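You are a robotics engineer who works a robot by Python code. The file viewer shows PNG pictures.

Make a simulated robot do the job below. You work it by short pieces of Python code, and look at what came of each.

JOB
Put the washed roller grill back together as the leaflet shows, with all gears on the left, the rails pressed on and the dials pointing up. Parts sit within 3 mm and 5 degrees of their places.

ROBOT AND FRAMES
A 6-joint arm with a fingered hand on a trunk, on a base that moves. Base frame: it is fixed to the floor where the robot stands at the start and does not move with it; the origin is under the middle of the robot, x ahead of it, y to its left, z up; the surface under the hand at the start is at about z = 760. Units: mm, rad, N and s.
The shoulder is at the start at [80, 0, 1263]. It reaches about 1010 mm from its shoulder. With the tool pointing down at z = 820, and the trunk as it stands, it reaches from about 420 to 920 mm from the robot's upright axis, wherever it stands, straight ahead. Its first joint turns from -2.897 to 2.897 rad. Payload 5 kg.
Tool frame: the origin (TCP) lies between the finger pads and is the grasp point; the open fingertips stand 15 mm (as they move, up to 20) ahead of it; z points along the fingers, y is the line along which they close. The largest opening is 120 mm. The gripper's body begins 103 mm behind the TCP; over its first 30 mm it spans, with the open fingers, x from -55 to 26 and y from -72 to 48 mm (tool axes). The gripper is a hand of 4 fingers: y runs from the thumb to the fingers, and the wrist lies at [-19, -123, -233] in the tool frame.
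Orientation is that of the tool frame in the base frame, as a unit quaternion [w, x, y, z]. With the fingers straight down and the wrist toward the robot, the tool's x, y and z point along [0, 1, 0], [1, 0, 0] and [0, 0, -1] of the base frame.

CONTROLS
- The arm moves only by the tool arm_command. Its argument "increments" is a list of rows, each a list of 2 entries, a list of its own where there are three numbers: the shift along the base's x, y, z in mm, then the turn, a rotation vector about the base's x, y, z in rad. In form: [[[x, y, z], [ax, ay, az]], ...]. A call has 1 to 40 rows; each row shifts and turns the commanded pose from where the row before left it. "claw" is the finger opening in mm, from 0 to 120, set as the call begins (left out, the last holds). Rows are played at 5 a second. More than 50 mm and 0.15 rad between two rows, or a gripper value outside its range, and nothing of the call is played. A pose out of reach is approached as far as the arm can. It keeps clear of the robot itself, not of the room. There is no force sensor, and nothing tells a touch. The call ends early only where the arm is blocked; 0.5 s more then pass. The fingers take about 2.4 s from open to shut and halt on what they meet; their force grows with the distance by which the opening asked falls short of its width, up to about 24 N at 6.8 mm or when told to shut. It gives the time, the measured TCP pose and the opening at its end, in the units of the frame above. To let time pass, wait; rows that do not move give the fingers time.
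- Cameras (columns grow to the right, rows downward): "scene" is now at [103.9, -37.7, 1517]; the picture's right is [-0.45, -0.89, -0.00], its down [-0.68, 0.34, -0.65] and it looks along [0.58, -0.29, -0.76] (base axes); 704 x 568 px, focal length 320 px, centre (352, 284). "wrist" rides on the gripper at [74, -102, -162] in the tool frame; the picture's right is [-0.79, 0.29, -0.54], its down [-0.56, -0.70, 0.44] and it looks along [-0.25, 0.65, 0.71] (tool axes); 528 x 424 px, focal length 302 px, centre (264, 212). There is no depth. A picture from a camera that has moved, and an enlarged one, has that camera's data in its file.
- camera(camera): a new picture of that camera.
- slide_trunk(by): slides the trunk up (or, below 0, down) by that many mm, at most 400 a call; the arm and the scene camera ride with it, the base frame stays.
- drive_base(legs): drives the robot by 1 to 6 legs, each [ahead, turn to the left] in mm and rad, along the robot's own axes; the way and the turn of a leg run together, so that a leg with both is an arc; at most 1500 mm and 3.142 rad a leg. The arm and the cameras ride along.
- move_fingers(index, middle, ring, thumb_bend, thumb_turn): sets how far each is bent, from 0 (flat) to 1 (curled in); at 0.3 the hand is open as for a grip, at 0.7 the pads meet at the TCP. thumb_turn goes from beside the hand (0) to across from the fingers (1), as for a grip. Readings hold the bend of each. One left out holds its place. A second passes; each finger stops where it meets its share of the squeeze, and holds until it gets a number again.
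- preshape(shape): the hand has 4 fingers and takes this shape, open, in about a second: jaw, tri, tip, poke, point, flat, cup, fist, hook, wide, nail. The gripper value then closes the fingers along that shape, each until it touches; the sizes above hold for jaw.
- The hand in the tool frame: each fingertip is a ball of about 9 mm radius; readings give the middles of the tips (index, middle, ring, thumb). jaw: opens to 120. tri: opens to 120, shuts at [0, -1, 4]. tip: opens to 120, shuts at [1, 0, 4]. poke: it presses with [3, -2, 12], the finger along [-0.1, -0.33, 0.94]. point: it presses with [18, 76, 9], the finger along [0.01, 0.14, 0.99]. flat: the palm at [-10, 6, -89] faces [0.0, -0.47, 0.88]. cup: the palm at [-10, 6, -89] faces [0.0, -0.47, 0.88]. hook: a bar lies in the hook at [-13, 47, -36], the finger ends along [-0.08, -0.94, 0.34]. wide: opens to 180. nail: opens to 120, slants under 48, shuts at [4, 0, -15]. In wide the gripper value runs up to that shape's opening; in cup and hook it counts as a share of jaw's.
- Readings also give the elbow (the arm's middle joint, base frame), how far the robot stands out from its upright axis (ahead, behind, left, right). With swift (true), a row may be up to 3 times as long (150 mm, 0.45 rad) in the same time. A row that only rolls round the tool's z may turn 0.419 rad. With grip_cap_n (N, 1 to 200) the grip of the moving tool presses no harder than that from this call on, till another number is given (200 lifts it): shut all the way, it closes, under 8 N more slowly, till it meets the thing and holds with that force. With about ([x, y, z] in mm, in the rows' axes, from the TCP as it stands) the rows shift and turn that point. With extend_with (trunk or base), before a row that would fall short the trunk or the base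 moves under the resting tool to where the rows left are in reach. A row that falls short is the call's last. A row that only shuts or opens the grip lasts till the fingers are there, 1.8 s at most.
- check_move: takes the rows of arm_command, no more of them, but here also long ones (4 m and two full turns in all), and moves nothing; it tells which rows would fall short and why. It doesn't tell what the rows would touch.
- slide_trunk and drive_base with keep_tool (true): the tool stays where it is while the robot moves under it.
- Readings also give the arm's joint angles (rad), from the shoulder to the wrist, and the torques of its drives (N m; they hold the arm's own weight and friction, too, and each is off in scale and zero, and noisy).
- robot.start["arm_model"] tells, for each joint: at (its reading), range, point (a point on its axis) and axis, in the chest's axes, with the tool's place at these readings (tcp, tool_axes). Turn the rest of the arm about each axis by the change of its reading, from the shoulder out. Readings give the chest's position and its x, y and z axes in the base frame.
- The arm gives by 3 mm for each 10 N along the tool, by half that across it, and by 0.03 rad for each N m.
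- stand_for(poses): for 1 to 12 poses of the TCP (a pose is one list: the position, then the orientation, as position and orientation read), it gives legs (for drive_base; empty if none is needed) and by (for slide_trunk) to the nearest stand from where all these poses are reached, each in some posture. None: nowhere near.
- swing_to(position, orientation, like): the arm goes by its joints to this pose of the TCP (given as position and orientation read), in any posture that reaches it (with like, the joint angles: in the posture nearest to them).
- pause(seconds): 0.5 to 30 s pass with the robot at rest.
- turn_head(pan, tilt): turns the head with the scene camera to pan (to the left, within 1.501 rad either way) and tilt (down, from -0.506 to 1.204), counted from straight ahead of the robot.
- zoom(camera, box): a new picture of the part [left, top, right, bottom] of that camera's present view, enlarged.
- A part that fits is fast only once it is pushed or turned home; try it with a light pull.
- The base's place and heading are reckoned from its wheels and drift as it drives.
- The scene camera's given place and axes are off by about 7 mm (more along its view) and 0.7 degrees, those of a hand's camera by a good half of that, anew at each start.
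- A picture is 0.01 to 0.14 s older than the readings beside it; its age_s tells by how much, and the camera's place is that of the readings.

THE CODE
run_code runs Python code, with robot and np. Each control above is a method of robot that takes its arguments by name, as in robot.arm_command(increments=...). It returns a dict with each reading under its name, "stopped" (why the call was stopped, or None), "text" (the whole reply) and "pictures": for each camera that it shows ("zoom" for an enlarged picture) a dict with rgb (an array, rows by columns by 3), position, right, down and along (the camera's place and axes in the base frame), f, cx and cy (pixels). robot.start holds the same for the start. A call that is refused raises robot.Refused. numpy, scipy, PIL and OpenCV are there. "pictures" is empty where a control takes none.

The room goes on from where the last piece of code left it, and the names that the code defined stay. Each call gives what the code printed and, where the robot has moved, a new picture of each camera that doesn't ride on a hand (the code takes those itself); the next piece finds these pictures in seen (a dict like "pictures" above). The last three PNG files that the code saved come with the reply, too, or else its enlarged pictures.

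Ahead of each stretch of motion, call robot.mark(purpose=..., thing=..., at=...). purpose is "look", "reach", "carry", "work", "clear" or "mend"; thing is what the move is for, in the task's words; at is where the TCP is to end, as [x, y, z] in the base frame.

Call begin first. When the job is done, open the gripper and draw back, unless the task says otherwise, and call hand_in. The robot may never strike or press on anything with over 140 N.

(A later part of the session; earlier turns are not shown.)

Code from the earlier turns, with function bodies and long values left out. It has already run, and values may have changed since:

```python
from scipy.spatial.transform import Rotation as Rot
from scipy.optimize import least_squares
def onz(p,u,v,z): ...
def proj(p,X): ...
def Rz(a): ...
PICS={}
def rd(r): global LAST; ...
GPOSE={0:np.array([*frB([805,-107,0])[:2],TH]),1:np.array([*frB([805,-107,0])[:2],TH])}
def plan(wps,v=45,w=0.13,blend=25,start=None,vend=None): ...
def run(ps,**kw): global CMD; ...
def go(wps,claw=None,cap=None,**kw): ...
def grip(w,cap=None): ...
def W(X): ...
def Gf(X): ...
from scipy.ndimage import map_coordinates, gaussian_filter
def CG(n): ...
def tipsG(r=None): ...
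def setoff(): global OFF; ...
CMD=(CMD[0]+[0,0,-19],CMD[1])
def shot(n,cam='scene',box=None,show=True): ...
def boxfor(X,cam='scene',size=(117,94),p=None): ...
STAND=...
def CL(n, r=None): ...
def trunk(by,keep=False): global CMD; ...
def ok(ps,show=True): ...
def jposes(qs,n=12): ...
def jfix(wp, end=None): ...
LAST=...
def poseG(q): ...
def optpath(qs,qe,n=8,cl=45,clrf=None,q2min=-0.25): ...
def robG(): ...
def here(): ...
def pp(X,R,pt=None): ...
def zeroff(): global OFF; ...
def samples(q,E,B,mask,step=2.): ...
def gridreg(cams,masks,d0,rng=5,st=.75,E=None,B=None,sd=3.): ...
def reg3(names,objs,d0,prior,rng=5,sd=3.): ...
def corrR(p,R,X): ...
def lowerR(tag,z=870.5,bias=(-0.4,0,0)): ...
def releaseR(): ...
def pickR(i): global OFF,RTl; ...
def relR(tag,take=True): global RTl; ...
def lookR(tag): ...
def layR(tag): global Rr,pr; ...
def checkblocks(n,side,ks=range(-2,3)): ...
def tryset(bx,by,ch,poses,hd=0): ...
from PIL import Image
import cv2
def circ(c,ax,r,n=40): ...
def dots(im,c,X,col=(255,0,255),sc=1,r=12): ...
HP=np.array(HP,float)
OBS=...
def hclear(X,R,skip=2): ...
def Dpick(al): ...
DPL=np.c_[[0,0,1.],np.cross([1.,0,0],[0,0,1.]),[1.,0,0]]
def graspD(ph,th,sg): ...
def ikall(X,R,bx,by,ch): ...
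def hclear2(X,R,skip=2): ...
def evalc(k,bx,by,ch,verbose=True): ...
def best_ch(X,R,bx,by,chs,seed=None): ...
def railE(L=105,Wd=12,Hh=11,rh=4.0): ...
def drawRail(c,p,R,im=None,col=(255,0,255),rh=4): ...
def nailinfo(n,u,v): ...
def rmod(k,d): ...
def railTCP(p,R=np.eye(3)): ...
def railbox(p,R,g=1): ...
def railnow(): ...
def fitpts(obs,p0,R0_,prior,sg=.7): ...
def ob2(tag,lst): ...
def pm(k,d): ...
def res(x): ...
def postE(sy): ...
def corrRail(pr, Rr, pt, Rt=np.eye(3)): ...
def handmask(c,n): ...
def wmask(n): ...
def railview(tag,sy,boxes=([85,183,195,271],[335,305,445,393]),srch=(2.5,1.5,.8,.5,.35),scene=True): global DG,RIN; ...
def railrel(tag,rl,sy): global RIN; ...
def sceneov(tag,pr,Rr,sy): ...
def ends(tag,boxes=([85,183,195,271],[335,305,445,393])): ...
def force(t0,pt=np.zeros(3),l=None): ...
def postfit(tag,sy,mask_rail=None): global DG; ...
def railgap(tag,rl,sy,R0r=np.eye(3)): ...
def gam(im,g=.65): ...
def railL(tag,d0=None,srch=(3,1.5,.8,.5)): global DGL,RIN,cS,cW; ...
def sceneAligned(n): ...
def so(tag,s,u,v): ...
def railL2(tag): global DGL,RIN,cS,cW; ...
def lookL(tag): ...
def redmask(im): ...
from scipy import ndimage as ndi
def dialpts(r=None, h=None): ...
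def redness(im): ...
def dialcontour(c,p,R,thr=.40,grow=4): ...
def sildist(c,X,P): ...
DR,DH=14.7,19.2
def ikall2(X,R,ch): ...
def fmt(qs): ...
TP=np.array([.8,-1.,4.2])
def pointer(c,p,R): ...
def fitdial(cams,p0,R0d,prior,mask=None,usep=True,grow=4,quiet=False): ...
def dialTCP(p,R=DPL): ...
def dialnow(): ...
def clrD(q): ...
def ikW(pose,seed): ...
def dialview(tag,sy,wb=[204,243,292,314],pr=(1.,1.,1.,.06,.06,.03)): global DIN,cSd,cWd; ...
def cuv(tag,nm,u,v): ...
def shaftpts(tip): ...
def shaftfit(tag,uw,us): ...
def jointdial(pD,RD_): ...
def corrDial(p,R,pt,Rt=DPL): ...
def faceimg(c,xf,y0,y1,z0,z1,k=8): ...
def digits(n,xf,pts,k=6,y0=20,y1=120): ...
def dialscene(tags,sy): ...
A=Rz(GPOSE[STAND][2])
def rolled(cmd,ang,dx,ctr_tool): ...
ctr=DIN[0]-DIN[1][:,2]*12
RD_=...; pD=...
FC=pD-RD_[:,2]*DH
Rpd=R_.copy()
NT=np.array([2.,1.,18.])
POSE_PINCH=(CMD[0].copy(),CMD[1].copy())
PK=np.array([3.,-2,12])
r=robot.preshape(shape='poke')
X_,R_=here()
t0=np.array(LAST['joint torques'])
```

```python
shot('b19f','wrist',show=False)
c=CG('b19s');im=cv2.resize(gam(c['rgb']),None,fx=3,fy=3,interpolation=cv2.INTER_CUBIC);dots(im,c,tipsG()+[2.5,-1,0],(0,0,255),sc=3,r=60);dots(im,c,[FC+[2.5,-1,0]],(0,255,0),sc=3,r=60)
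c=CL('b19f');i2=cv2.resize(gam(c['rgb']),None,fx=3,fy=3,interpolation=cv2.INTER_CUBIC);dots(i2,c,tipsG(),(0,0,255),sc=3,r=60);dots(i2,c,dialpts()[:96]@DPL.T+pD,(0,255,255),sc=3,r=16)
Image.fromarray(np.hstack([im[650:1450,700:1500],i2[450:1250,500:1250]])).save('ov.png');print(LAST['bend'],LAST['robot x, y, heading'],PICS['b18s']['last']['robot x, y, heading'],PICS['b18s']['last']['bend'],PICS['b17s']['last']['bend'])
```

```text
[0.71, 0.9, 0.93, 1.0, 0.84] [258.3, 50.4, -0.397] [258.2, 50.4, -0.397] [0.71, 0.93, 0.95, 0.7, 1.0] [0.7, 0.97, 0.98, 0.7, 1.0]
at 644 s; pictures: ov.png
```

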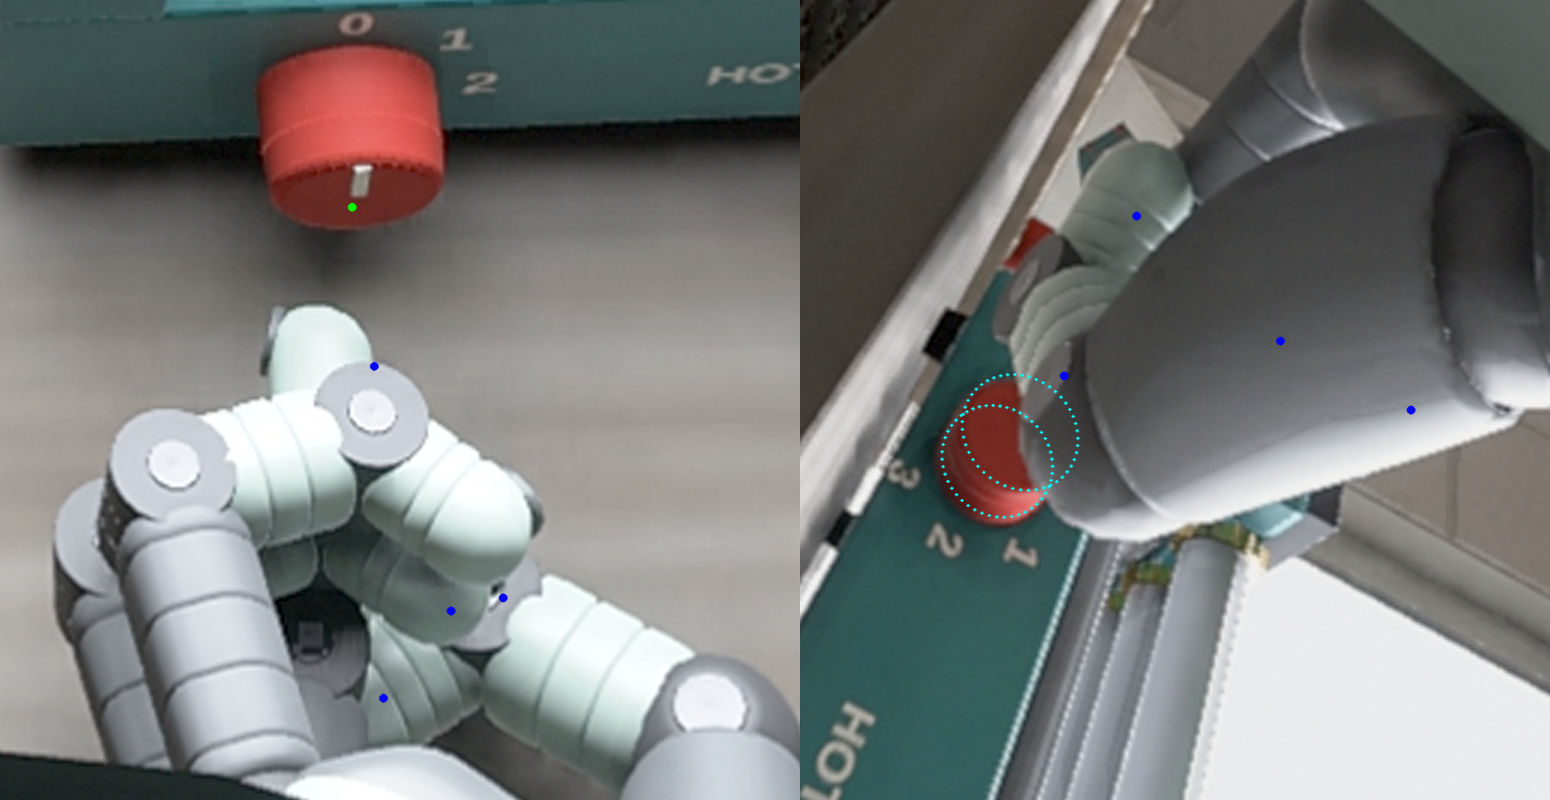

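```python
r=robot.camera(camera='wrist');print({k:r[k] for k in r if k in('fingertips','position','bend')})
shot('b20s',box=boxfor([-125,105,795]),show=False);shot('b20f','wrist',show=False)
c=CG('b20s');im=cv2.resize(gam(c['rgb']),None,fx=3,fy=3,interpolation=cv2.INTER_CUBIC);dots(im,c,tipsG()+[2.5,-1,0],(0,0,255),sc=3,r=60);dots(im,c,[FC+[2.5,-1,0]],(0,255,0),sc=3,r=60)
c=CL('b20f');i2=cv2.resize(gam(c['rgb']),None,fx=3,fy=3,interpolation=cv2.INTER_CUBIC);dots(i2,c,tipsG(),(0,0,255),sc=3,r=60);dots(i2,c,dialpts()[:96]@DPL.T+pD,(0,255,255),sc=3,r=16)
Image.fromarray(np.hstack([im[650:1450,700:1500],i2[450:1250,500:1250]])).save('ov.png')
```

```text
{}
at 644 s; pictures: ov.png
```

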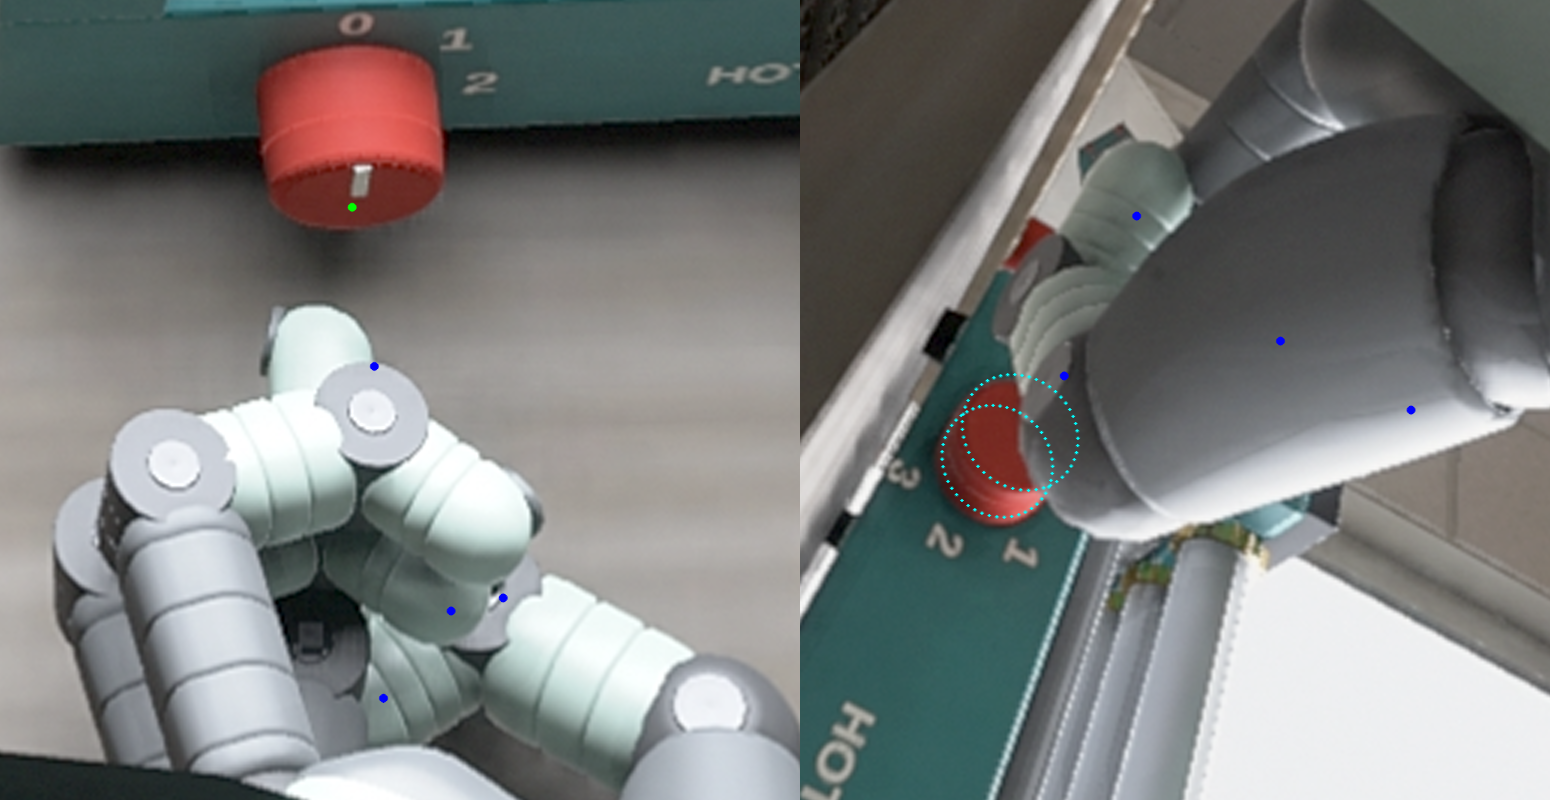

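```python
r=robot.pause(seconds=.5);rd(r);print(r['fingertips'],r['bend']);X_,R_=here();print(np.round(tipsG(),1),FC)
shot('b21s',box=boxfor([-125,105,795]),show=False)
c=CG('b21s');im=cv2.resize(gam(c['rgb']),None,fx=3,fy=3,interpolation=cv2.INTER_CUBIC);dots(im,c,tipsG()+[2.5,-1,0],(0,0,255),sc=3,r=60);dots(im,c,[FC+[2.5,-1,0]],(0,255,0),sc=3,r=60)
Image.fromarray(im[650:1450,700:1500]).save('ov.png')
```

```text
stopped None t 644.0 pos [632.7, -226.7, 797.1] w 0.1 q [0.998, -0.051, 0.0, 1.155, 1.288, -1.649, 2.707]
[[4.4, -5.6, 1.4], [-11.2, -5.2, -55.1], [-33.4, -9.2, -64.2], [21.0, 5.0, -44.2]] [0.72, 0.93, 0.95, 1.0, 0.84]
[[-156.7  101.8  793. ]
 [-208.7  100.1  819.9]
 [-212.8   97.7  843.7]
 [-205.4  107.9  785.4]] [-127.08  106.23  791.45]
at 644 s; pictures: scene, ov.png
```

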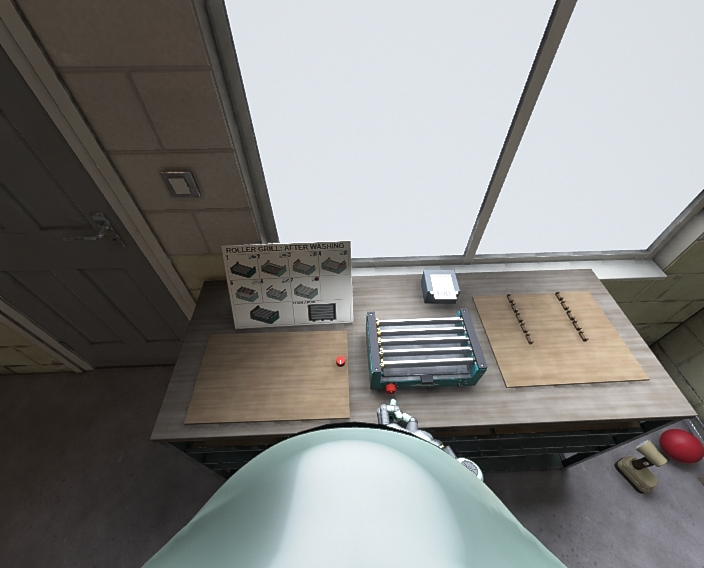

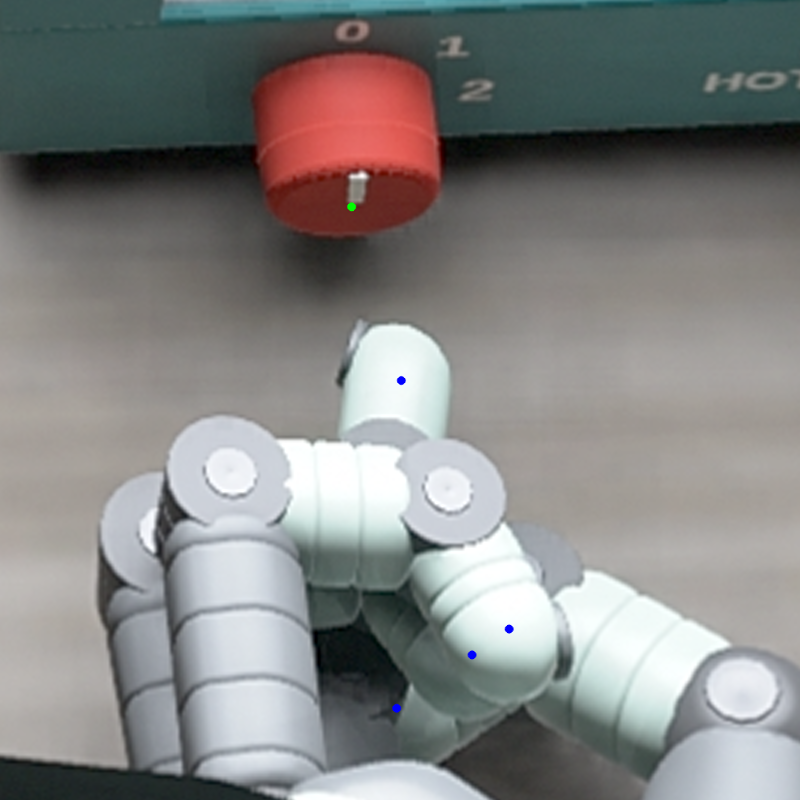

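```python
robot.mark(purpose='work',thing='dial',at=W([-134,104.8,796]).tolist())
t0=np.array(LAST['joint torques'])
r=go([(CMD[0]+A@[12,2.5,-1],CMD[1]),(CMD[0]+A@[30,2.5,-1],CMD[1])],v=5,w=.02,blend=2)
print(np.round(tipsG()[0],1),force(t0,PK))
shot('b22s',box=boxfor([-125,105,795]),show=False);dialscene(['b21s','b22s'],1)
```

```text
rows 9 bad [] min margin 0.28 max step 0.03 elbow z 1061 q end [ 0.91 -0.03  0.    1.14  1.33 -1.56  2.73]
stopped None t 646.3 pos [652.4, -230.3, 795.0] w 0.1 q [0.93, -0.026, 0.0, 1.121, 1.319, -1.588, 2.716]
  err [-10.98   1.12  -2.8 ] [11.4 -0.8  0.2] tips [[4.4, -5.6, 1.4], [-11.2, -5.2, -55.1], [-33.4, -9.2, -64.2], [12.3, -3.3, -44.5]]
[-136.9  105.2  790.9] [-18.5  -1.1   1. ]
at 646 s; pictures: scene, ov.png
```

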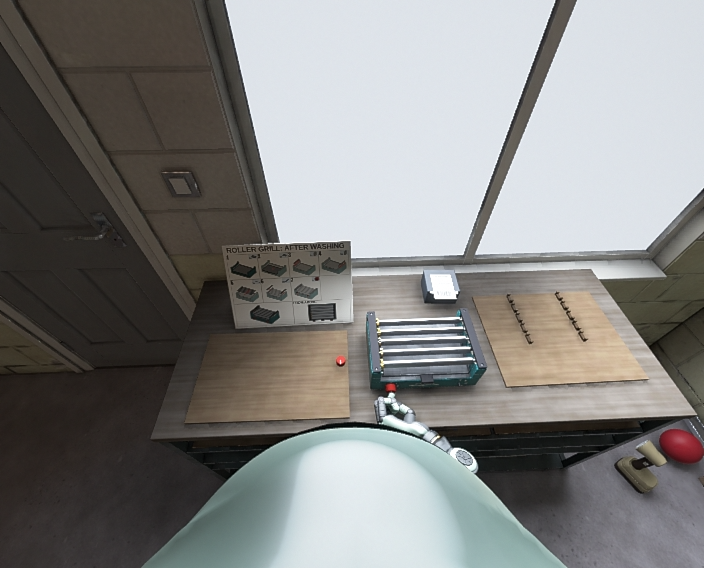

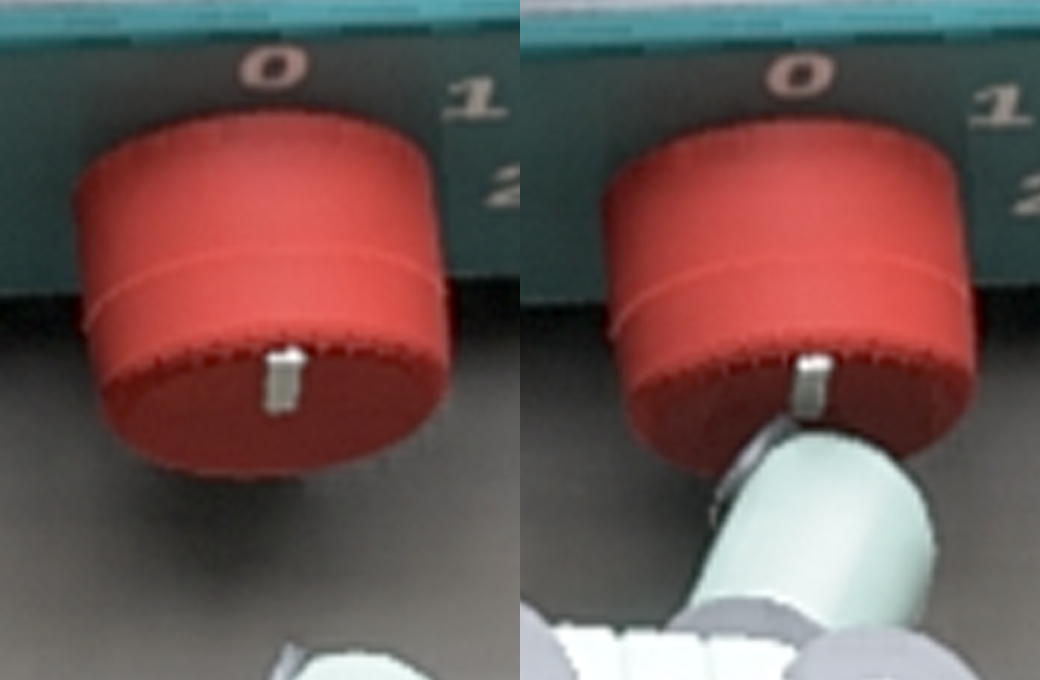

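```python
r=go([(CMD[0]+A@[5.5,0,0],CMD[1])],v=3,w=.02);print(np.round(tipsG()[0],1),force(t0,PK))
shot('b23s',box=boxfor([-125,105,795]),show=False)
robot.mark(purpose='clear',thing='dial',at=W([-150,104.8,796]).tolist())
back=(POSE_PINCH[0]+A@[-33,0,0],POSE_PINCH[1])
r=go([back],v=9,w=.02)
shot('b24s',box=boxfor([-125,105,795]),show=False);dialscene(['b22s','b23s','b24s'],1)
r=robot.preshape(shape='tip');rd(r);r=grip(35,3);print(np.round(tipsG(),1))
shot('b25x','wrist',box=[194,235,304,323])
```

```text
rows 4 bad [] min margin 0.28 max step 0.03 elbow z 1063 q end [ 0.89 -0.02  0.    1.12  1.33 -1.55  2.73]
stopped None t 647.6 pos [657.9, -231.5, 793.8] w 0.1 q [0.916, -0.017, 0.0, 1.108, 1.325, -1.576, 2.717]
  err [-10.65   1.79  -4.  ] [14.1 -3.9  2.8] tips [[4.4, 0.4, 2.5], [-11.2, -5.2, -55.1], [-33.4, -9.2, -64.2], [8.3, -4.1, -48.9]]
[-130.7  112.   789. ] [-22.   -4.8   1.1]
rows 7 bad [] min margin 0.28 max step 0.02 elbow z 1062 q end [ 0.99 -0.05  0.    1.14  1.28 -1.64  2.69]
stopped None t 649.4 pos [633.0, -229.8, 792.6] w 0.1 q [1.002, -0.035, 0.0, 1.122, 1.286, -1.648, 2.688]
  err [-0.9  -2.54 -2.05] [11.2 -5.   3.4] tips [[4.3, 0.2, 3.4], [-11.2, -5.2, -55.1], [-33.4, -9.2, -64.2], [8.1, -5.6, -47.7]]
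stopped None t 650.3 pos [633.1, -229.3, 792.7] w 111.1 q [1.002, -0.035, 0.0, 1.122, 1.286, -1.648, 2.688]
stopped None t 653.0 pos [633.2, -229.3, 792.7] w 35.2 q [1.002, -0.035, 0.0, 1.122, 1.286, -1.648, 2.688]
  err [-0.7  -2.04 -1.95] [11.2 -5.   3.4] tips [[1.9, 26.0, 4.7], [-11.5, -4.1, -56.0], [-33.4, -8.7, -66.6], [0.6, -28.3, 3.5]]
[[-154.2  131.4  787.9]
 [-208.3   98.8  815.8]
 [-213.9   95.6  839.7]
 [-150.6   77.5  793.6]]
at 653 s; pictures: scene, ov.png, b25x.png
```

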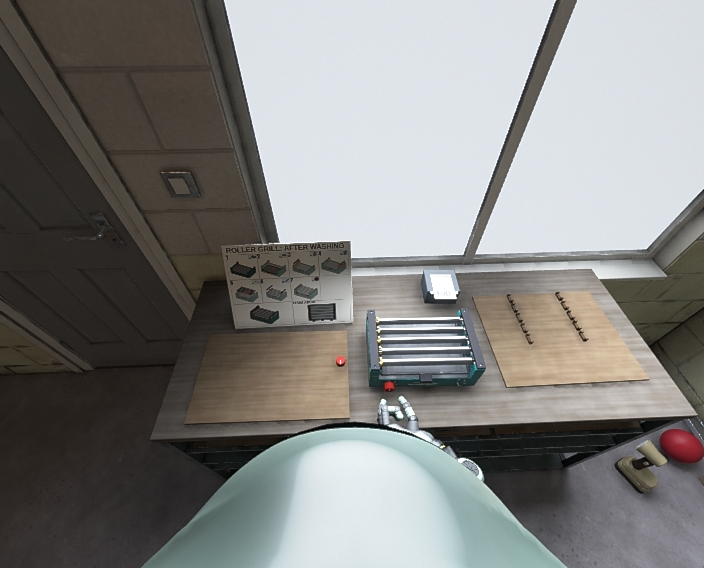

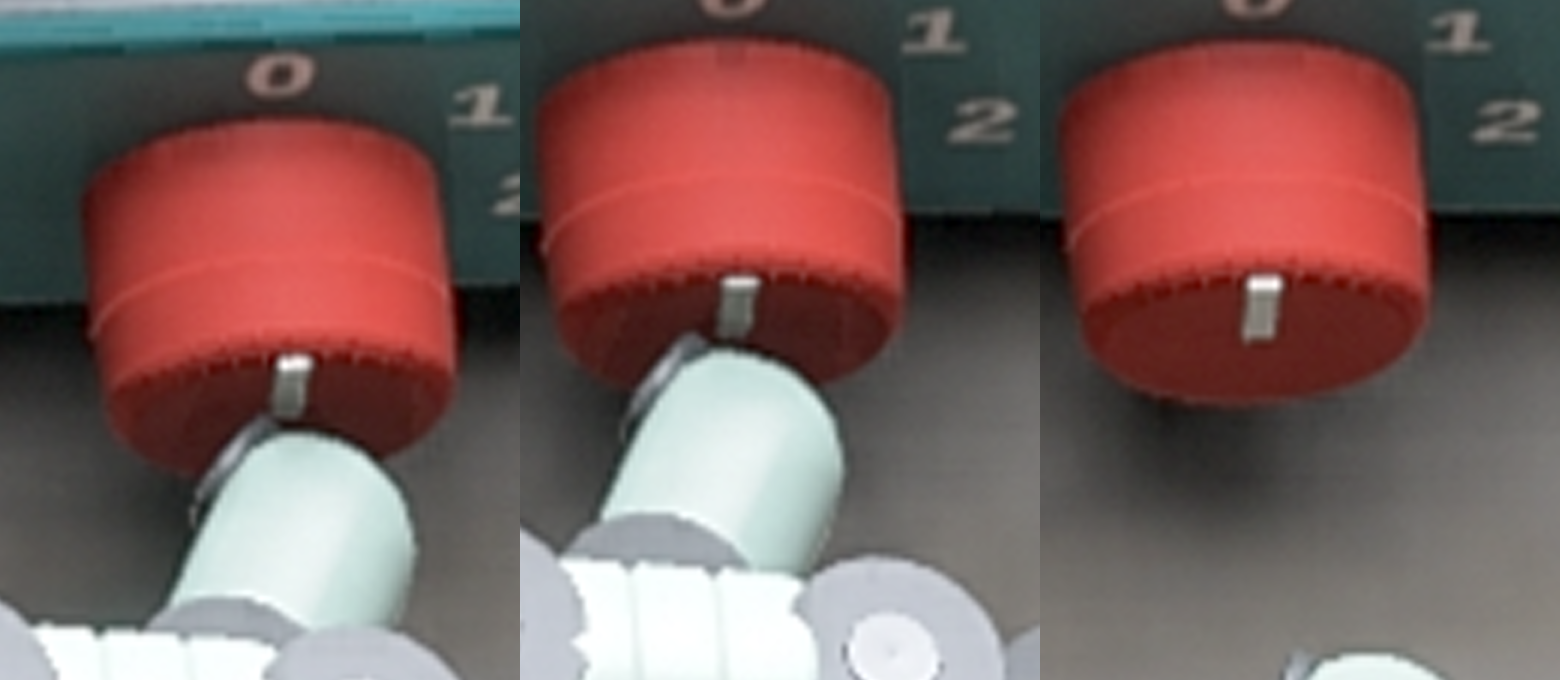

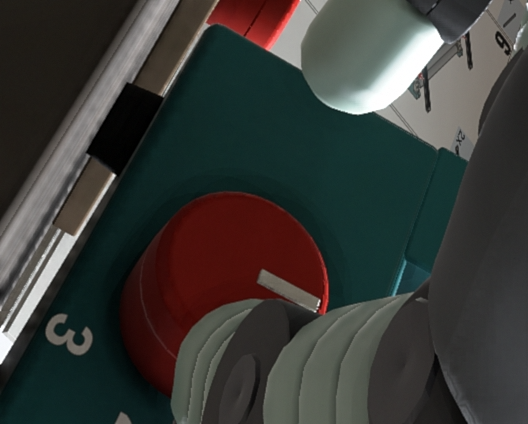

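```python
DAw=W(np.array([-10.4,254.0,770]));G_old=GPOSE[STAND].copy()
shot('g1L',box=boxfor([-10,140,860]),show=False);shot('g1R',box=boxfor([-10,-140,860]),show=False)
def holeuv(c,X,rad_=22):
    u,v=proj(c,np.array(X,float)).astype(int);g=gaussian_filter(c['rgb'].astype(float).mean(2),.8)[v-rad_:v+rad_,u-rad_:u+rad_]
    best=None;yy,xx=np.mgrid[-9:10,-9:10];tm=((xx/7.2)**2+(yy/6.3)**2<1).astype(np.float32)
    hp_=np.abs(g-ndi.median_filter(g,21)).astype(np.float32);m=cv2.matchTemplate(hp_,tm-tm.mean(),cv2.TM_CCORR);j=np.unravel_index(m.argmax(),m.shape);return u-rad_+9+j[1],v-rad_+9+j[0]
Image.fromarray(np.hstack([PICS['g1L']['rgb'],PICS['g1R']['rgb']])).save('ov.png')
```

```text
at 653 s; pictures: ov.png
```

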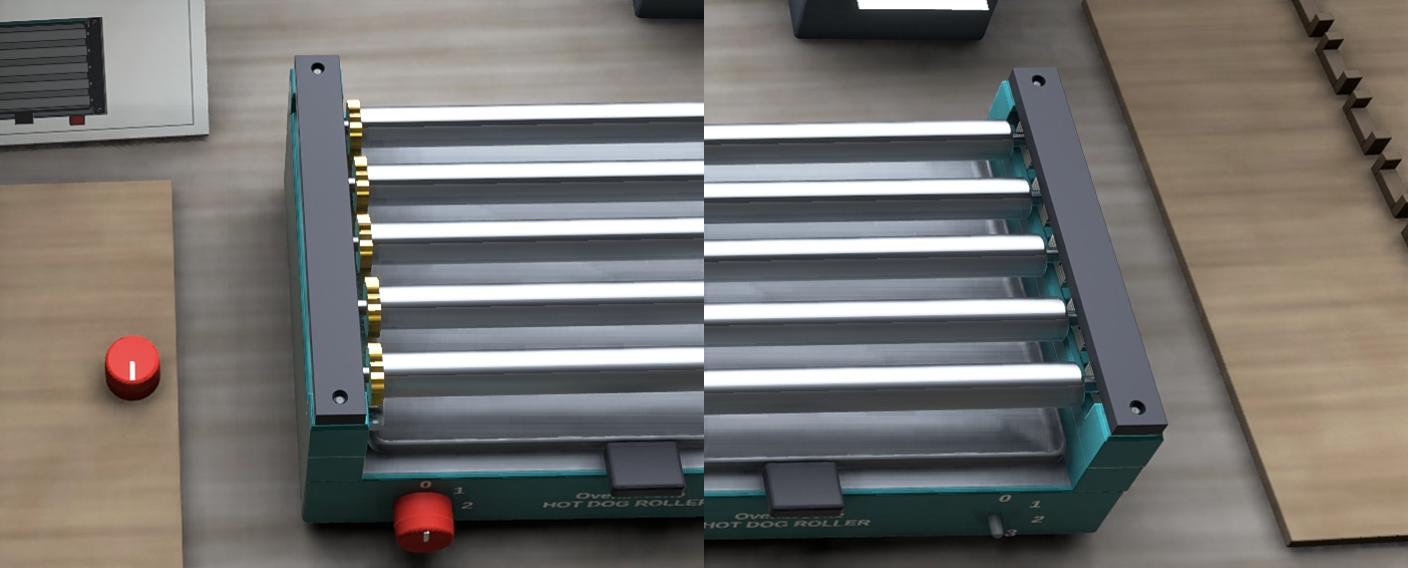

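```python
def holec(n,X):
    c=CG(n);u,v=proj(c,np.array(X,float)).astype(int);g=gaussian_filter(c['rgb'].astype(float).mean(2),.6);k=26;w=g[v-k:v+k,u-k:u+k]
    dk=w<np.median(g[v-14:v+14,u-14:u+14])*.72;dk=ndi.binary_closing(dk,iterations=2);lab,nn=ndi.label(dk);best=None
    for i in range(1,nn+1):
        vv,uu=np.where(lab==i)
        if 30<len(vv)<260 and np.ptp(uu)<19 and np.ptp(uu)>9:
            P=np.c_[uu,vv];d=np.hypot(uu.mean()-k,vv.mean()-k)
            if best is None or d<best[0]: best=(d,(uu.min()+uu.max())/2,vv.min()+5.7)
    return onz(c,u-k+best[1]+.5,v-k+best[2]+.5,892.)
old=[holec('p13s',[94.8,150.3,891]),holec('p13s',[-94.8,150.3,891]),holec('p1r',[94.8,-150.3,891]),holec('p1r',[-94.8,-150.3,891])]
new=[holec('g1L',[101,150.3,891]),holec('g1L',[-88.8,153.3,891]),holec('g1R',[94.8,-150.3,891]),holec('g1R',[-94.8,-147.3,891])]
old,new=np.array(old),np.array(new);print(np.round(old,1),np.round(new-old,1))
s=least_squares(lambda x:((old@Rz(x[2]).T+[x[0],x[1],0])-new)[:,:2].ravel(),[0,0,0]);print(s.x[:2],np.degrees(s.x[2]),np.round(s.fun,1))
```

```text
[[  94.4  151.2  892. ]
 [ -94.8  151.   892. ]
 [  94.3 -150.2  892. ]
 [ -94.4 -150.3  892. ]] [[ 7.8 -1.3 -0. ]
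 [ 7.8  3.8  0. ]
 [ 0.1 -1.   0. ]
 [ 0.3  3.3 -0. ]]
[3.99 1.19] -1.4394514917217058 [-0.   0.1  0.  -0.3  0.  -0.1 -0.   0.3]
at 653 s; pictures: none, as the robot has not moved
```

```python
gn=np.r_[W([s.x[0],s.x[1],0])[:2],G_old[2]+s.x[2]];STAND+=1;GPOSE[STAND]=gn;A=Rz(gn[2]);print(robG())
shot('b26x','wrist',box=[194,235,304,323],show=False);c=CL('b26x');c['rgb']=gam(c['rgb'],.75)
pD,RD_,i1=fitdial([c],np.array([-107.5,105.8,791.9]),DPL,np.array([1.,1.5,1.5,.1,.015,.015]),grow=2);print(pD,np.degrees(Rot.from_matrix(RD_@DPL.T).as_rotvec()))
Image.fromarray(np.hstack(i1)).save('ov2.png')
setoff();Rpd=DPL@graspD(180,12,1)
tg=pp(pD+[-15.5,0,0],Rpd,TP);pre=pp(pD+[-34,0,0],Rpd,TP)
robot.mark(purpose='reach',thing='dial',at=tg[0].tolist())
r=go([pre,tg],v=6,w=.02,blend=3);X_,R_=here();print(X_+R_@TP,np.round(tipsG(),1)[[0,3]])
shot('b27s',box=boxfor([-125,105,795]),show=False);dialscene(['b27s'],1)
```

```text
(np.float64(-613.8640509334735), np.float64(223.94062230641745), np.float64(-1.3625856875802562))
   inl 0.58 ptr [None] sd [0.54 0.37 0.12 3.8  0.61 0.83]
[-107.37  105.83  792.04] [ 1.    0.32 -0.11]
rows 12 bad [] min margin 0.23 max step 0.03 elbow z 1061 q end [ 0.89 -0.05  0.    1.12  1.42 -1.48  2.77]
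stopped None t 655.6 pos [667.4, -237.3, 794.6] w 35.2 q [0.899, -0.042, 0.0, 1.101, 1.421, -1.494, 2.761]
  err [-2.42 -3.1  -1.05] [ 9.2 -3.6  2.1] tips [[1.9, 26.0, 4.7], [-11.0, -4.8, -56.1], [-33.0, -8.5, -65.4], [0.6, -28.3, 3.5]]
[-124.09  104.2   792.94] [[-123.8  131.2  791.7]
 [-124.8   76.9  793.3]]
at 656 s; pictures: scene, ov2.png, ov.png
```

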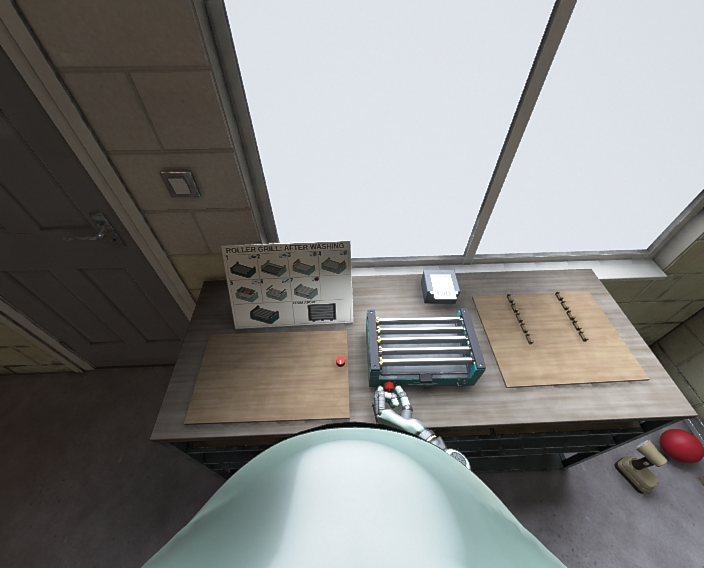

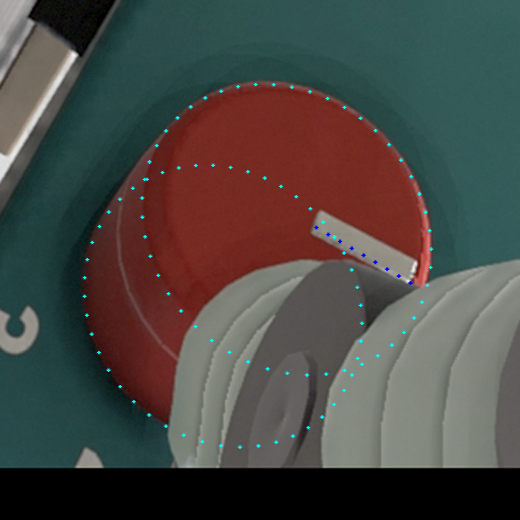

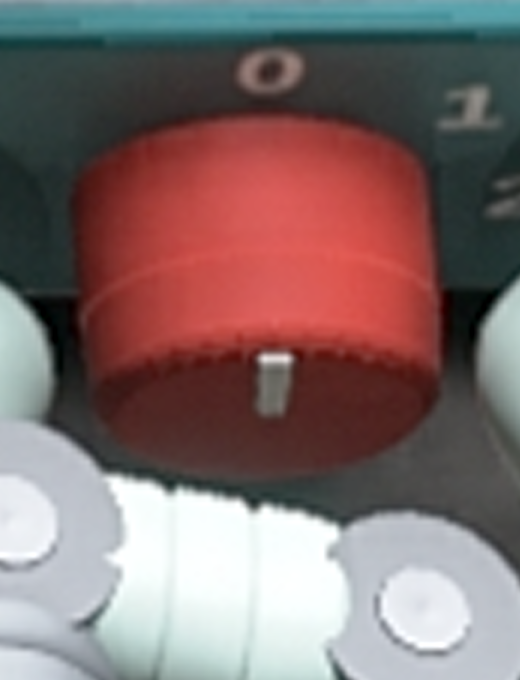

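```python
X_,R_=here();DIN=(R_.T@(pD-X_),R_.T@DPL)
pD0,RD0=dialview('b28',1,pr=(1.,1.,1.,.1,.03,.03))
robot.mark(purpose='work',thing='dial',at=(CMD[0]+A@[-4,0,0]).tolist())
r=grip(0,3);t0=np.array(LAST['joint torques'])
pD1,RD1=dialview('b29',1)
r=go([(CMD[0]+A@[-4,0,0],CMD[1])],v=2,w=.02);print(force(t0,TP))
pD,RD_=dialview('b30',1,pr=(2.5,1,1,.06,.06,.03));dialscene(['b28s','b29s','b30s'],1)
```

```text
inl 0.75 ptr [(np.float64(0.21), array([ 7.48, -0.02]), np.float64(0.27), array([ 2.7, 10.7]))] sd [0.48 0.29 0.13 0.48 0.57 0.6 ]
   inl 0.57 ptr [None] sd [0.09 0.14 0.1  1.13 0.43 0.69]
   scene-wrist [ 2.5 -0.1  0. ] rot [-1.1  0.1 -1.3]
dial [-107.25  104.44  792.22] rot [-1.2 -0.7 -2.8] DIN [-2.01 -0.73 20.82]
stopped None t 656.7 pos [667.7, -237.3, 794.6] w 27.2 q [0.897, -0.04, 0.0, 1.101, 1.421, -1.494, 2.759]
  err [-2.12 -3.1  -1.05] [ 8.7 -6.3  2.1] tips [[1.3, 22.5, 5.2], [-11.1, -3.9, -59.6], [-32.7, -7.1, -69.6], [-0.2, -22.9, 3.1]]
   inl 0.71 ptr [(np.float64(0.26), array([ 7.46, -0.  ]), np.float64(0.08), array([ 2.7, 10.7]))] sd [0.51 0.33 0.12 0.48 0.59 0.59]
   inl 0.58 ptr [None] sd [0.09 0.11 0.1  1.13 0.43 0.67]
   scene-wrist [ 2.1 -0.1  0. ] rot [-1.2  0.7 -1.6]
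dial [-107.31  104.52  792.55] rot [-1.3 -0.5 -3.3] DIN [-2.2  -0.77 20.42]
rows 4 bad [] min margin 0.23 max step 0.02 elbow z 1061 q end [ 0.9  -0.06  0.    1.13  1.42 -1.49  2.77]
stopped None t 658.0 pos [665.1, -234.6, 793.8] w 27.2 q [0.908, -0.045, 0.0, 1.103, 1.415, -1.503, 2.756]
  err [-0.99 -1.86 -1.85] [ 9.2 -3.6  2.1] tips [[0.9, 20.9, 5.1], [-11.1, -3.5, -63.3], [-32.6, -7.7, -71.3], [-0.2, -22.9, 3.1]]
[-2.1 -1.2  0.3]
   inl 0.68 ptr [(np.float64(0.25), array([ 7.48, -0.  ]), np.float64(0.15), array([ 2.7, 10.7]))] sd [0.66 0.42 0.13 0.48 0.65 0.64]
   inl 0.68 ptr [None] sd [0.07 0.11 0.1  1.13 0.35 0.62]
   scene-wrist [ 1.8 -0.8  0. ] rot [-1.2  2.   0.6]
dial [-107.34  105.75  792.76] rot [-1.3 -0.7 -3.2] DIN [-3.94 -1.11 23.51]
at 658 s; pictures: scene, ov2.png, ov.png
```

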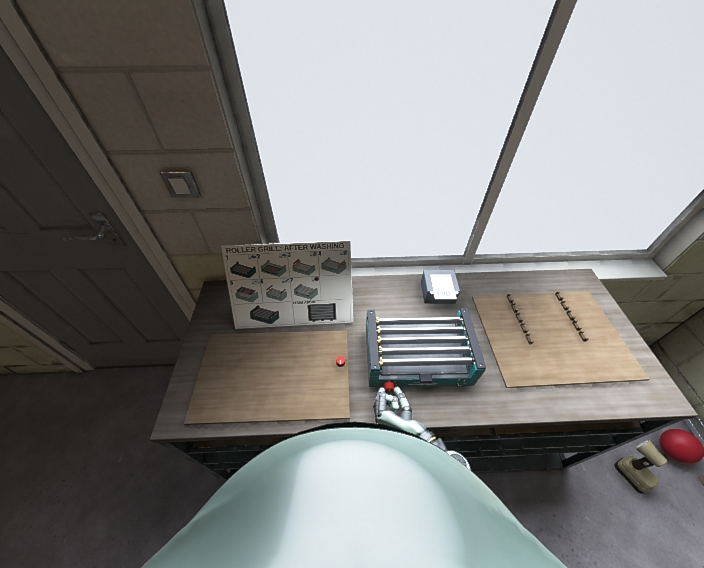

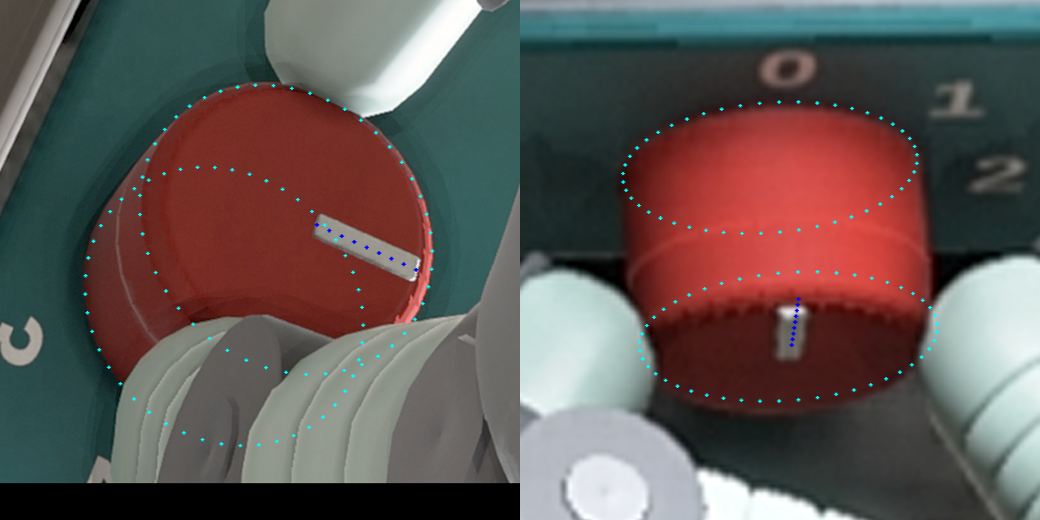

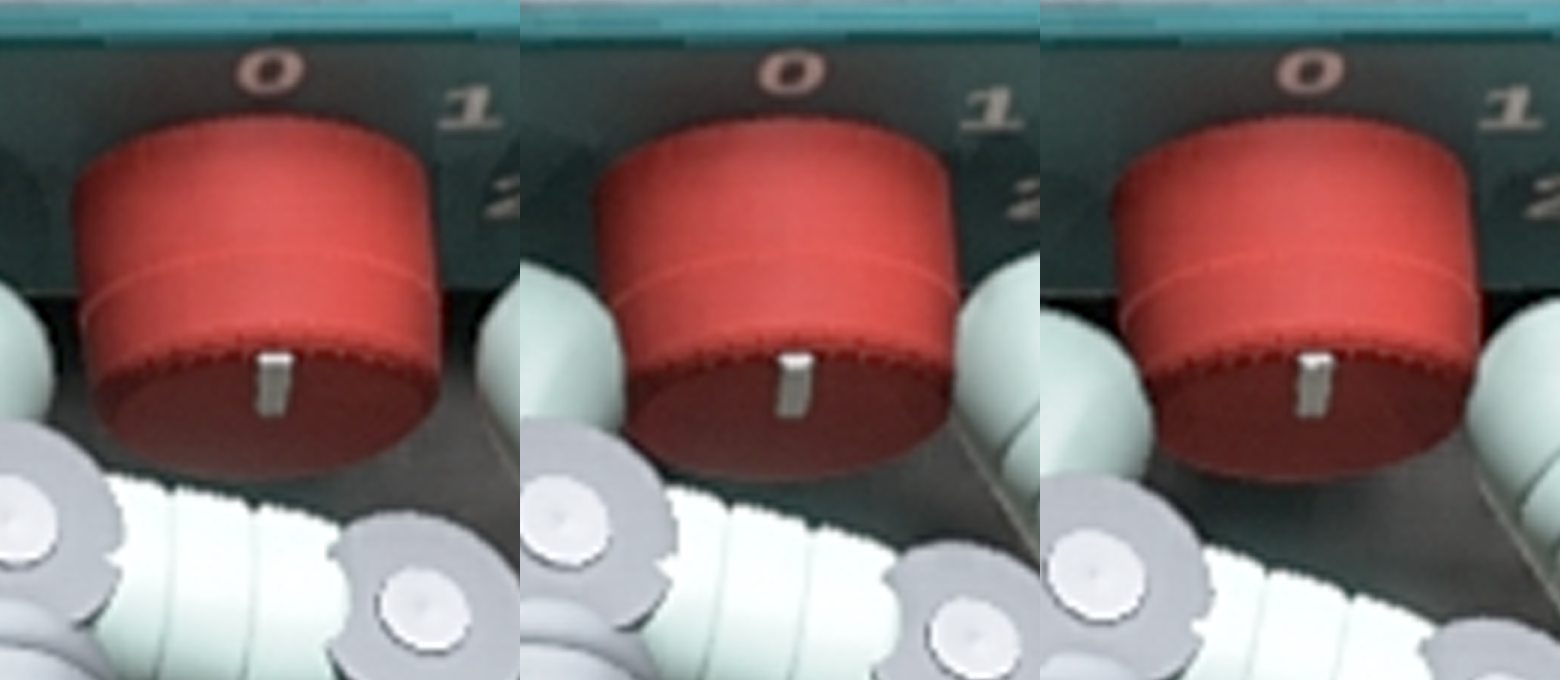

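```python
DA=Gf(DAw);print(DA);x,y,h=robG()
for ch in(1380,1400,1420,1440):
    for th in(12,16,20):
        g=graspD(180,th,1);print(ch,th,'A',fmt(ikall2(DA+[0,0,15],Dpick(181.4)@g,ch)),'| R',' / '.join(fmt(ikall2([xx,-104.8,793+dz],DPL@g,ch)) for xx,dz in((-170,8),(-140,0),(-116,0))))
```

```text
[-20.73 252.37 770.  ]
1380 12 A 0.29[1.5, -0.7, -1.7, 1.8] | R -- / 0.12[0.9, 1.3, -1.8, 2.9] / 0.13[0.8, 1.3, -1.7, 2.9]
1380 16 A 0.33[1.6, -0.7, -1.7, 1.9] | R -- / -- / --
1380 20 A 0.39[1.6, -0.7, -1.6, 1.9] | R -- / -- / --
1400 12 A 0.33[1.5, -0.7, -1.7, 1.9] | R 0.17[0.9, 1.3, -1.8, 2.8] / 0.21[0.8, 1.3, -1.8, 2.8] / 0.23[0.7, 1.3, -1.7, 2.8]
1400 16 A 0.38[1.5, -0.7, -1.6, 1.9] | R -- / -- / 0.12[0.8, 1.3, -1.7, 2.9]
1400 20 A 0.43[1.5, -0.7, -1.6, 2.0] | R -- / -- / --
1420 12 A 0.38[1.4, -0.7, -1.6, 1.9] | R 0.20[0.7, 1.3, -1.8, 2.7] / 0.28[0.6, 1.3, -1.7, 2.7] / 0.33[0.5, 1.3, -1.7, 2.6]
1420 16 A 0.42[1.4, -0.7, -1.6, 2.0] | R 0.16[0.8, 1.2, -1.8, 2.8] / 0.21[0.7, 1.2, -1.7, 2.8] / 0.22[0.6, 1.3, -1.7, 2.8]
1420 20 A 0.47[1.5, -0.7, -1.5, 2.0] | R -- / -- / --
1440 12 A 0.42[1.3, -0.7, -1.6, 1.9] | R 0.24[0.5, 1.2, -1.8, 2.6] / -- / --
1440 16 A 0.47[1.4, -0.7, -1.5, 2.0] | R 0.24[0.7, 1.2, -1.8, 2.7] / 0.32[0.5, 1.2, -1.7, 2.7] / 0.33[0.4, 1.2, -1.6, 2.6]
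1440 20 A 0.52[1.4, -0.7, -1.5, 2.1] | R 0.15[0.8, 1.2, -1.8, 2.8] / 0.20[0.7, 1.2, -1.7, 2.8] / 0.22[0.6, 1.2, -1.6, 2.8]
at 658 s; pictures: none, as the robot has not moved
```

```python
robot.mark(purpose='clear',thing='dial',at=(CMD[0]+A@[-35,0,5]).tolist())
r=grip(36,16)
cp=np.array(LAST['chest position']);cR=np.array(LAST['chest axes']).T;zeroff()
gA=graspD(180,12,1);RgA=Dpick(181.4)@gA
OBS2=OBS+[((-36,237,700),(-5,268,790)),((-124,90,778),(-104,120,808))]
HP2=HP.copy()
back=(CMD[0]+A@[-36,0,6],CMD[1]);qb,e=ikW(back,np.array(LAST['joint angles']))
hov=pp([DA[0]-2,DA[1]+3,813+52],RgA,TP);qe,e2=ikW(hov,[.1,.2,0,1.4,-.7,-1.6,1.9]);print(qb,qe,e,e2)
Q=optpath(qb,qe,n=7,cl=26,clrf=clrD,q2min=-.2)
for q in Q: print(np.round(q,2),np.round(poseG(q)[0]),round(clrD(q).min()))
wp=[back]+jfix(jposes(Q,n=3),end=hov)
ps=plan(wp,v=35,w=0.13,blend=5);assert ok(ps);print(len(ps))
robot.mark(purpose='reach',thing='dial',at=(hov[0]-[0,0,52]).tolist())
r=run(ps)
r=trunk(-52)
X_,R_=here();print(X_+R_@TP)
shot('a1w','wrist');shot('a1x','wrist',box=[200,250,288,321])
```

```text
stopped None t 659.7 pos [664.8, -234.6, 793.7] w 34.3 q [0.908, -0.045, 0.0, 1.101, 1.415, -1.503, 2.754]
  err [-1.29 -1.86 -1.95] [ 8.7 -6.3  2.1] tips [[-0.1, 26.9, 4.4], [-10.2, -4.8, -56.9], [-33.0, -7.9, -65.4], [-0.3, -28.0, 3.7]]
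[ 1.   -0.12  0.    1.21  1.37 -1.58  2.77] [-0.36  0.21  0.    1.51 -0.68 -1.71  1.85] 2.548044276728765e-08 3.3843739008184815e-08
[ 1.   -0.12  0.    1.21  1.37 -1.58  2.77] [-167.  109.  802.] 27
[ 0.91 -0.1   0.    1.35  1.15 -1.69  2.68] [-168.  133.  811.] 26
[ 0.79 -0.07  0.    1.48  0.93 -1.78  2.59] [-169.  150.  817.] 27
[ 0.63 -0.05  0.    1.59  0.72 -1.85  2.49] [-168.  168.  823.] 30
[ 0.44 -0.03  0.    1.69  0.5  -1.88  2.38] [-160.  189.  827.] 26
[ 0.21  0.01  0.    1.74  0.25 -1.89  2.27] [-140.  215.  834.] 32
[-0.03  0.06  0.    1.73 -0.02 -1.87  2.14] [-111.  247.  840.] 26
[-0.25  0.15  0.    1.65 -0.32 -1.8   2.  ] [-65. 277. 853.] 26
[-0.36  0.21  0.    1.51 -0.68 -1.71  1.85] [-25. 254. 868.] 26
rows 29 bad [] min margin 0.12 max step 0.11 elbow z 1061 q end [-0.36  0.21  0.    1.51 -0.68 -1.71  1.85]
every row is in reach
29
stopped None t 665.8 pos [817.7, -137.5, 867.1] w 34.3 q [-0.356, 0.209, 0.0, 1.508, -0.681, -1.716, 1.859]
  err [-0.3  -0.96 -1.14] [ 1.1 -0.4 -8.8] tips [[-0.1, 26.9, 4.4], [-12.3, -3.7, -56.1], [-33.0, -7.9, -65.4], [-0.3, -28.0, 3.7]]
stopped None t 667.0 pos [816.9, -137.7, 813.7] w 34.3 q [-0.356, 0.209, 0.0, 1.508, -0.679, -1.717, 1.857]
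off [-1.1  -1.16 -2.54] [259.3, 50.7, 1417.9]
[-23.48 253.5  809.76]
at 667 s; pictures: scene, a1w.png, a1x.png
```

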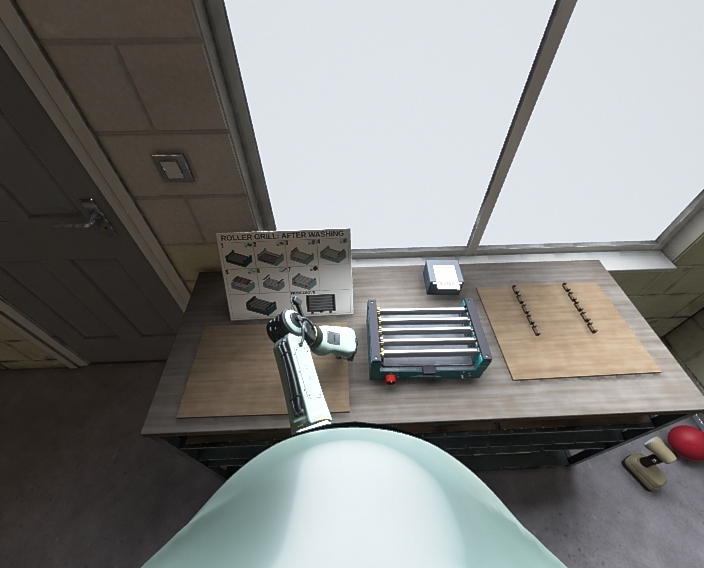

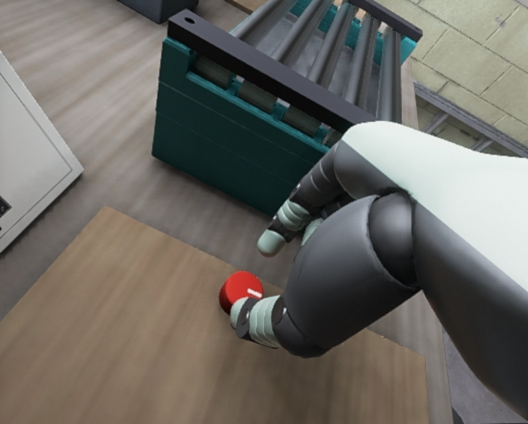

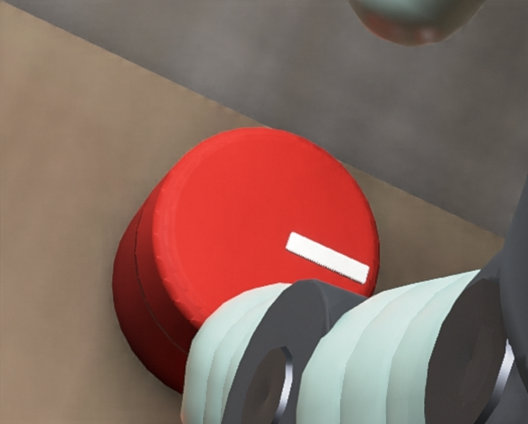

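```python
pA,RA_,i1=fitdial([CL('a1x')],np.array([DA[0]-2,DA[1]+2.5,769.]),Dpick(181.4),np.array([4,4,1.2,.002,.002,.03]))
X_,R_=here();d=pA+[0,0,14.2]-(X_+R_@TP);print(pA,np.degrees(np.arctan2(RA_[1,0],RA_[0,0])),d);assert abs(d[:2]).max()<5
t0=np.array(LAST['joint torques'])
r=go([(CMD[0]+A@[d[0],d[1],-5],CMD[1]),(CMD[0]+A@d,CMD[1])],v=5,w=.02,blend=2)
X_,R_=here();print(X_+R_@TP,np.round(tipsG(),1)[[0,3]],force(t0,TP))
shot('a2x','wrist',box=[212,235,300,306],show=False)
pA2,RA2,i2=fitdial([CL('a2x')],pA,RA_,np.array([3,3,1.,.002,.002,.02]));d=pA2+[0,0,14.2]-(X_+R_@TP);print(pA2,d);Image.fromarray(np.hstack(i1+i2)).save('ov.png')
```

```text
inl 0.64 ptr [(np.float64(0.13), array([ 7.51, -0.06]), np.float64(0.43), array([ 2.4, 10.6]))] sd [0.09 0.23 0.47 0.11 0.11 0.41]
[-21.93 254.32 768.33] -177.810225422216 [  1.55   0.82 -27.23]
rows 8 bad [] min margin 0.30 max step 0.01 elbow z 1028 q end [-0.36  0.21  0.    1.43 -0.68 -1.65  1.9 ]
stopped None t 668.9 pos [819.1, -137.5, 786.8] w 34.3 q [-0.356, 0.213, 0.0, 1.422, -0.674, -1.653, 1.911]
  err [-0.64 -1.16 -2.21] [  3.1  -3.  -12.8] tips [[-0.1, 26.9, 4.4], [-12.3, -3.7, -56.1], [-33.0, -7.9, -65.4], [-0.3, -28.0, 3.7]]
[-21.51 254.49 782.86] [[-22.  226.6 782.4]
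 [-23.  281.5 783.2]] [ 1.7 -0.6 -2.6]
   inl 0.67 ptr [(np.float64(0.11), array([ 7.49, -0.04]), np.float64(0.41), array([ 2.4, 10.6]))] sd [0.08 0.22 0.37 0.11 0.11 0.4 ]
[-20.55 254.32 770.06] [ 0.95 -0.16  1.39]
at 669 s; pictures: scene, ov.png
```

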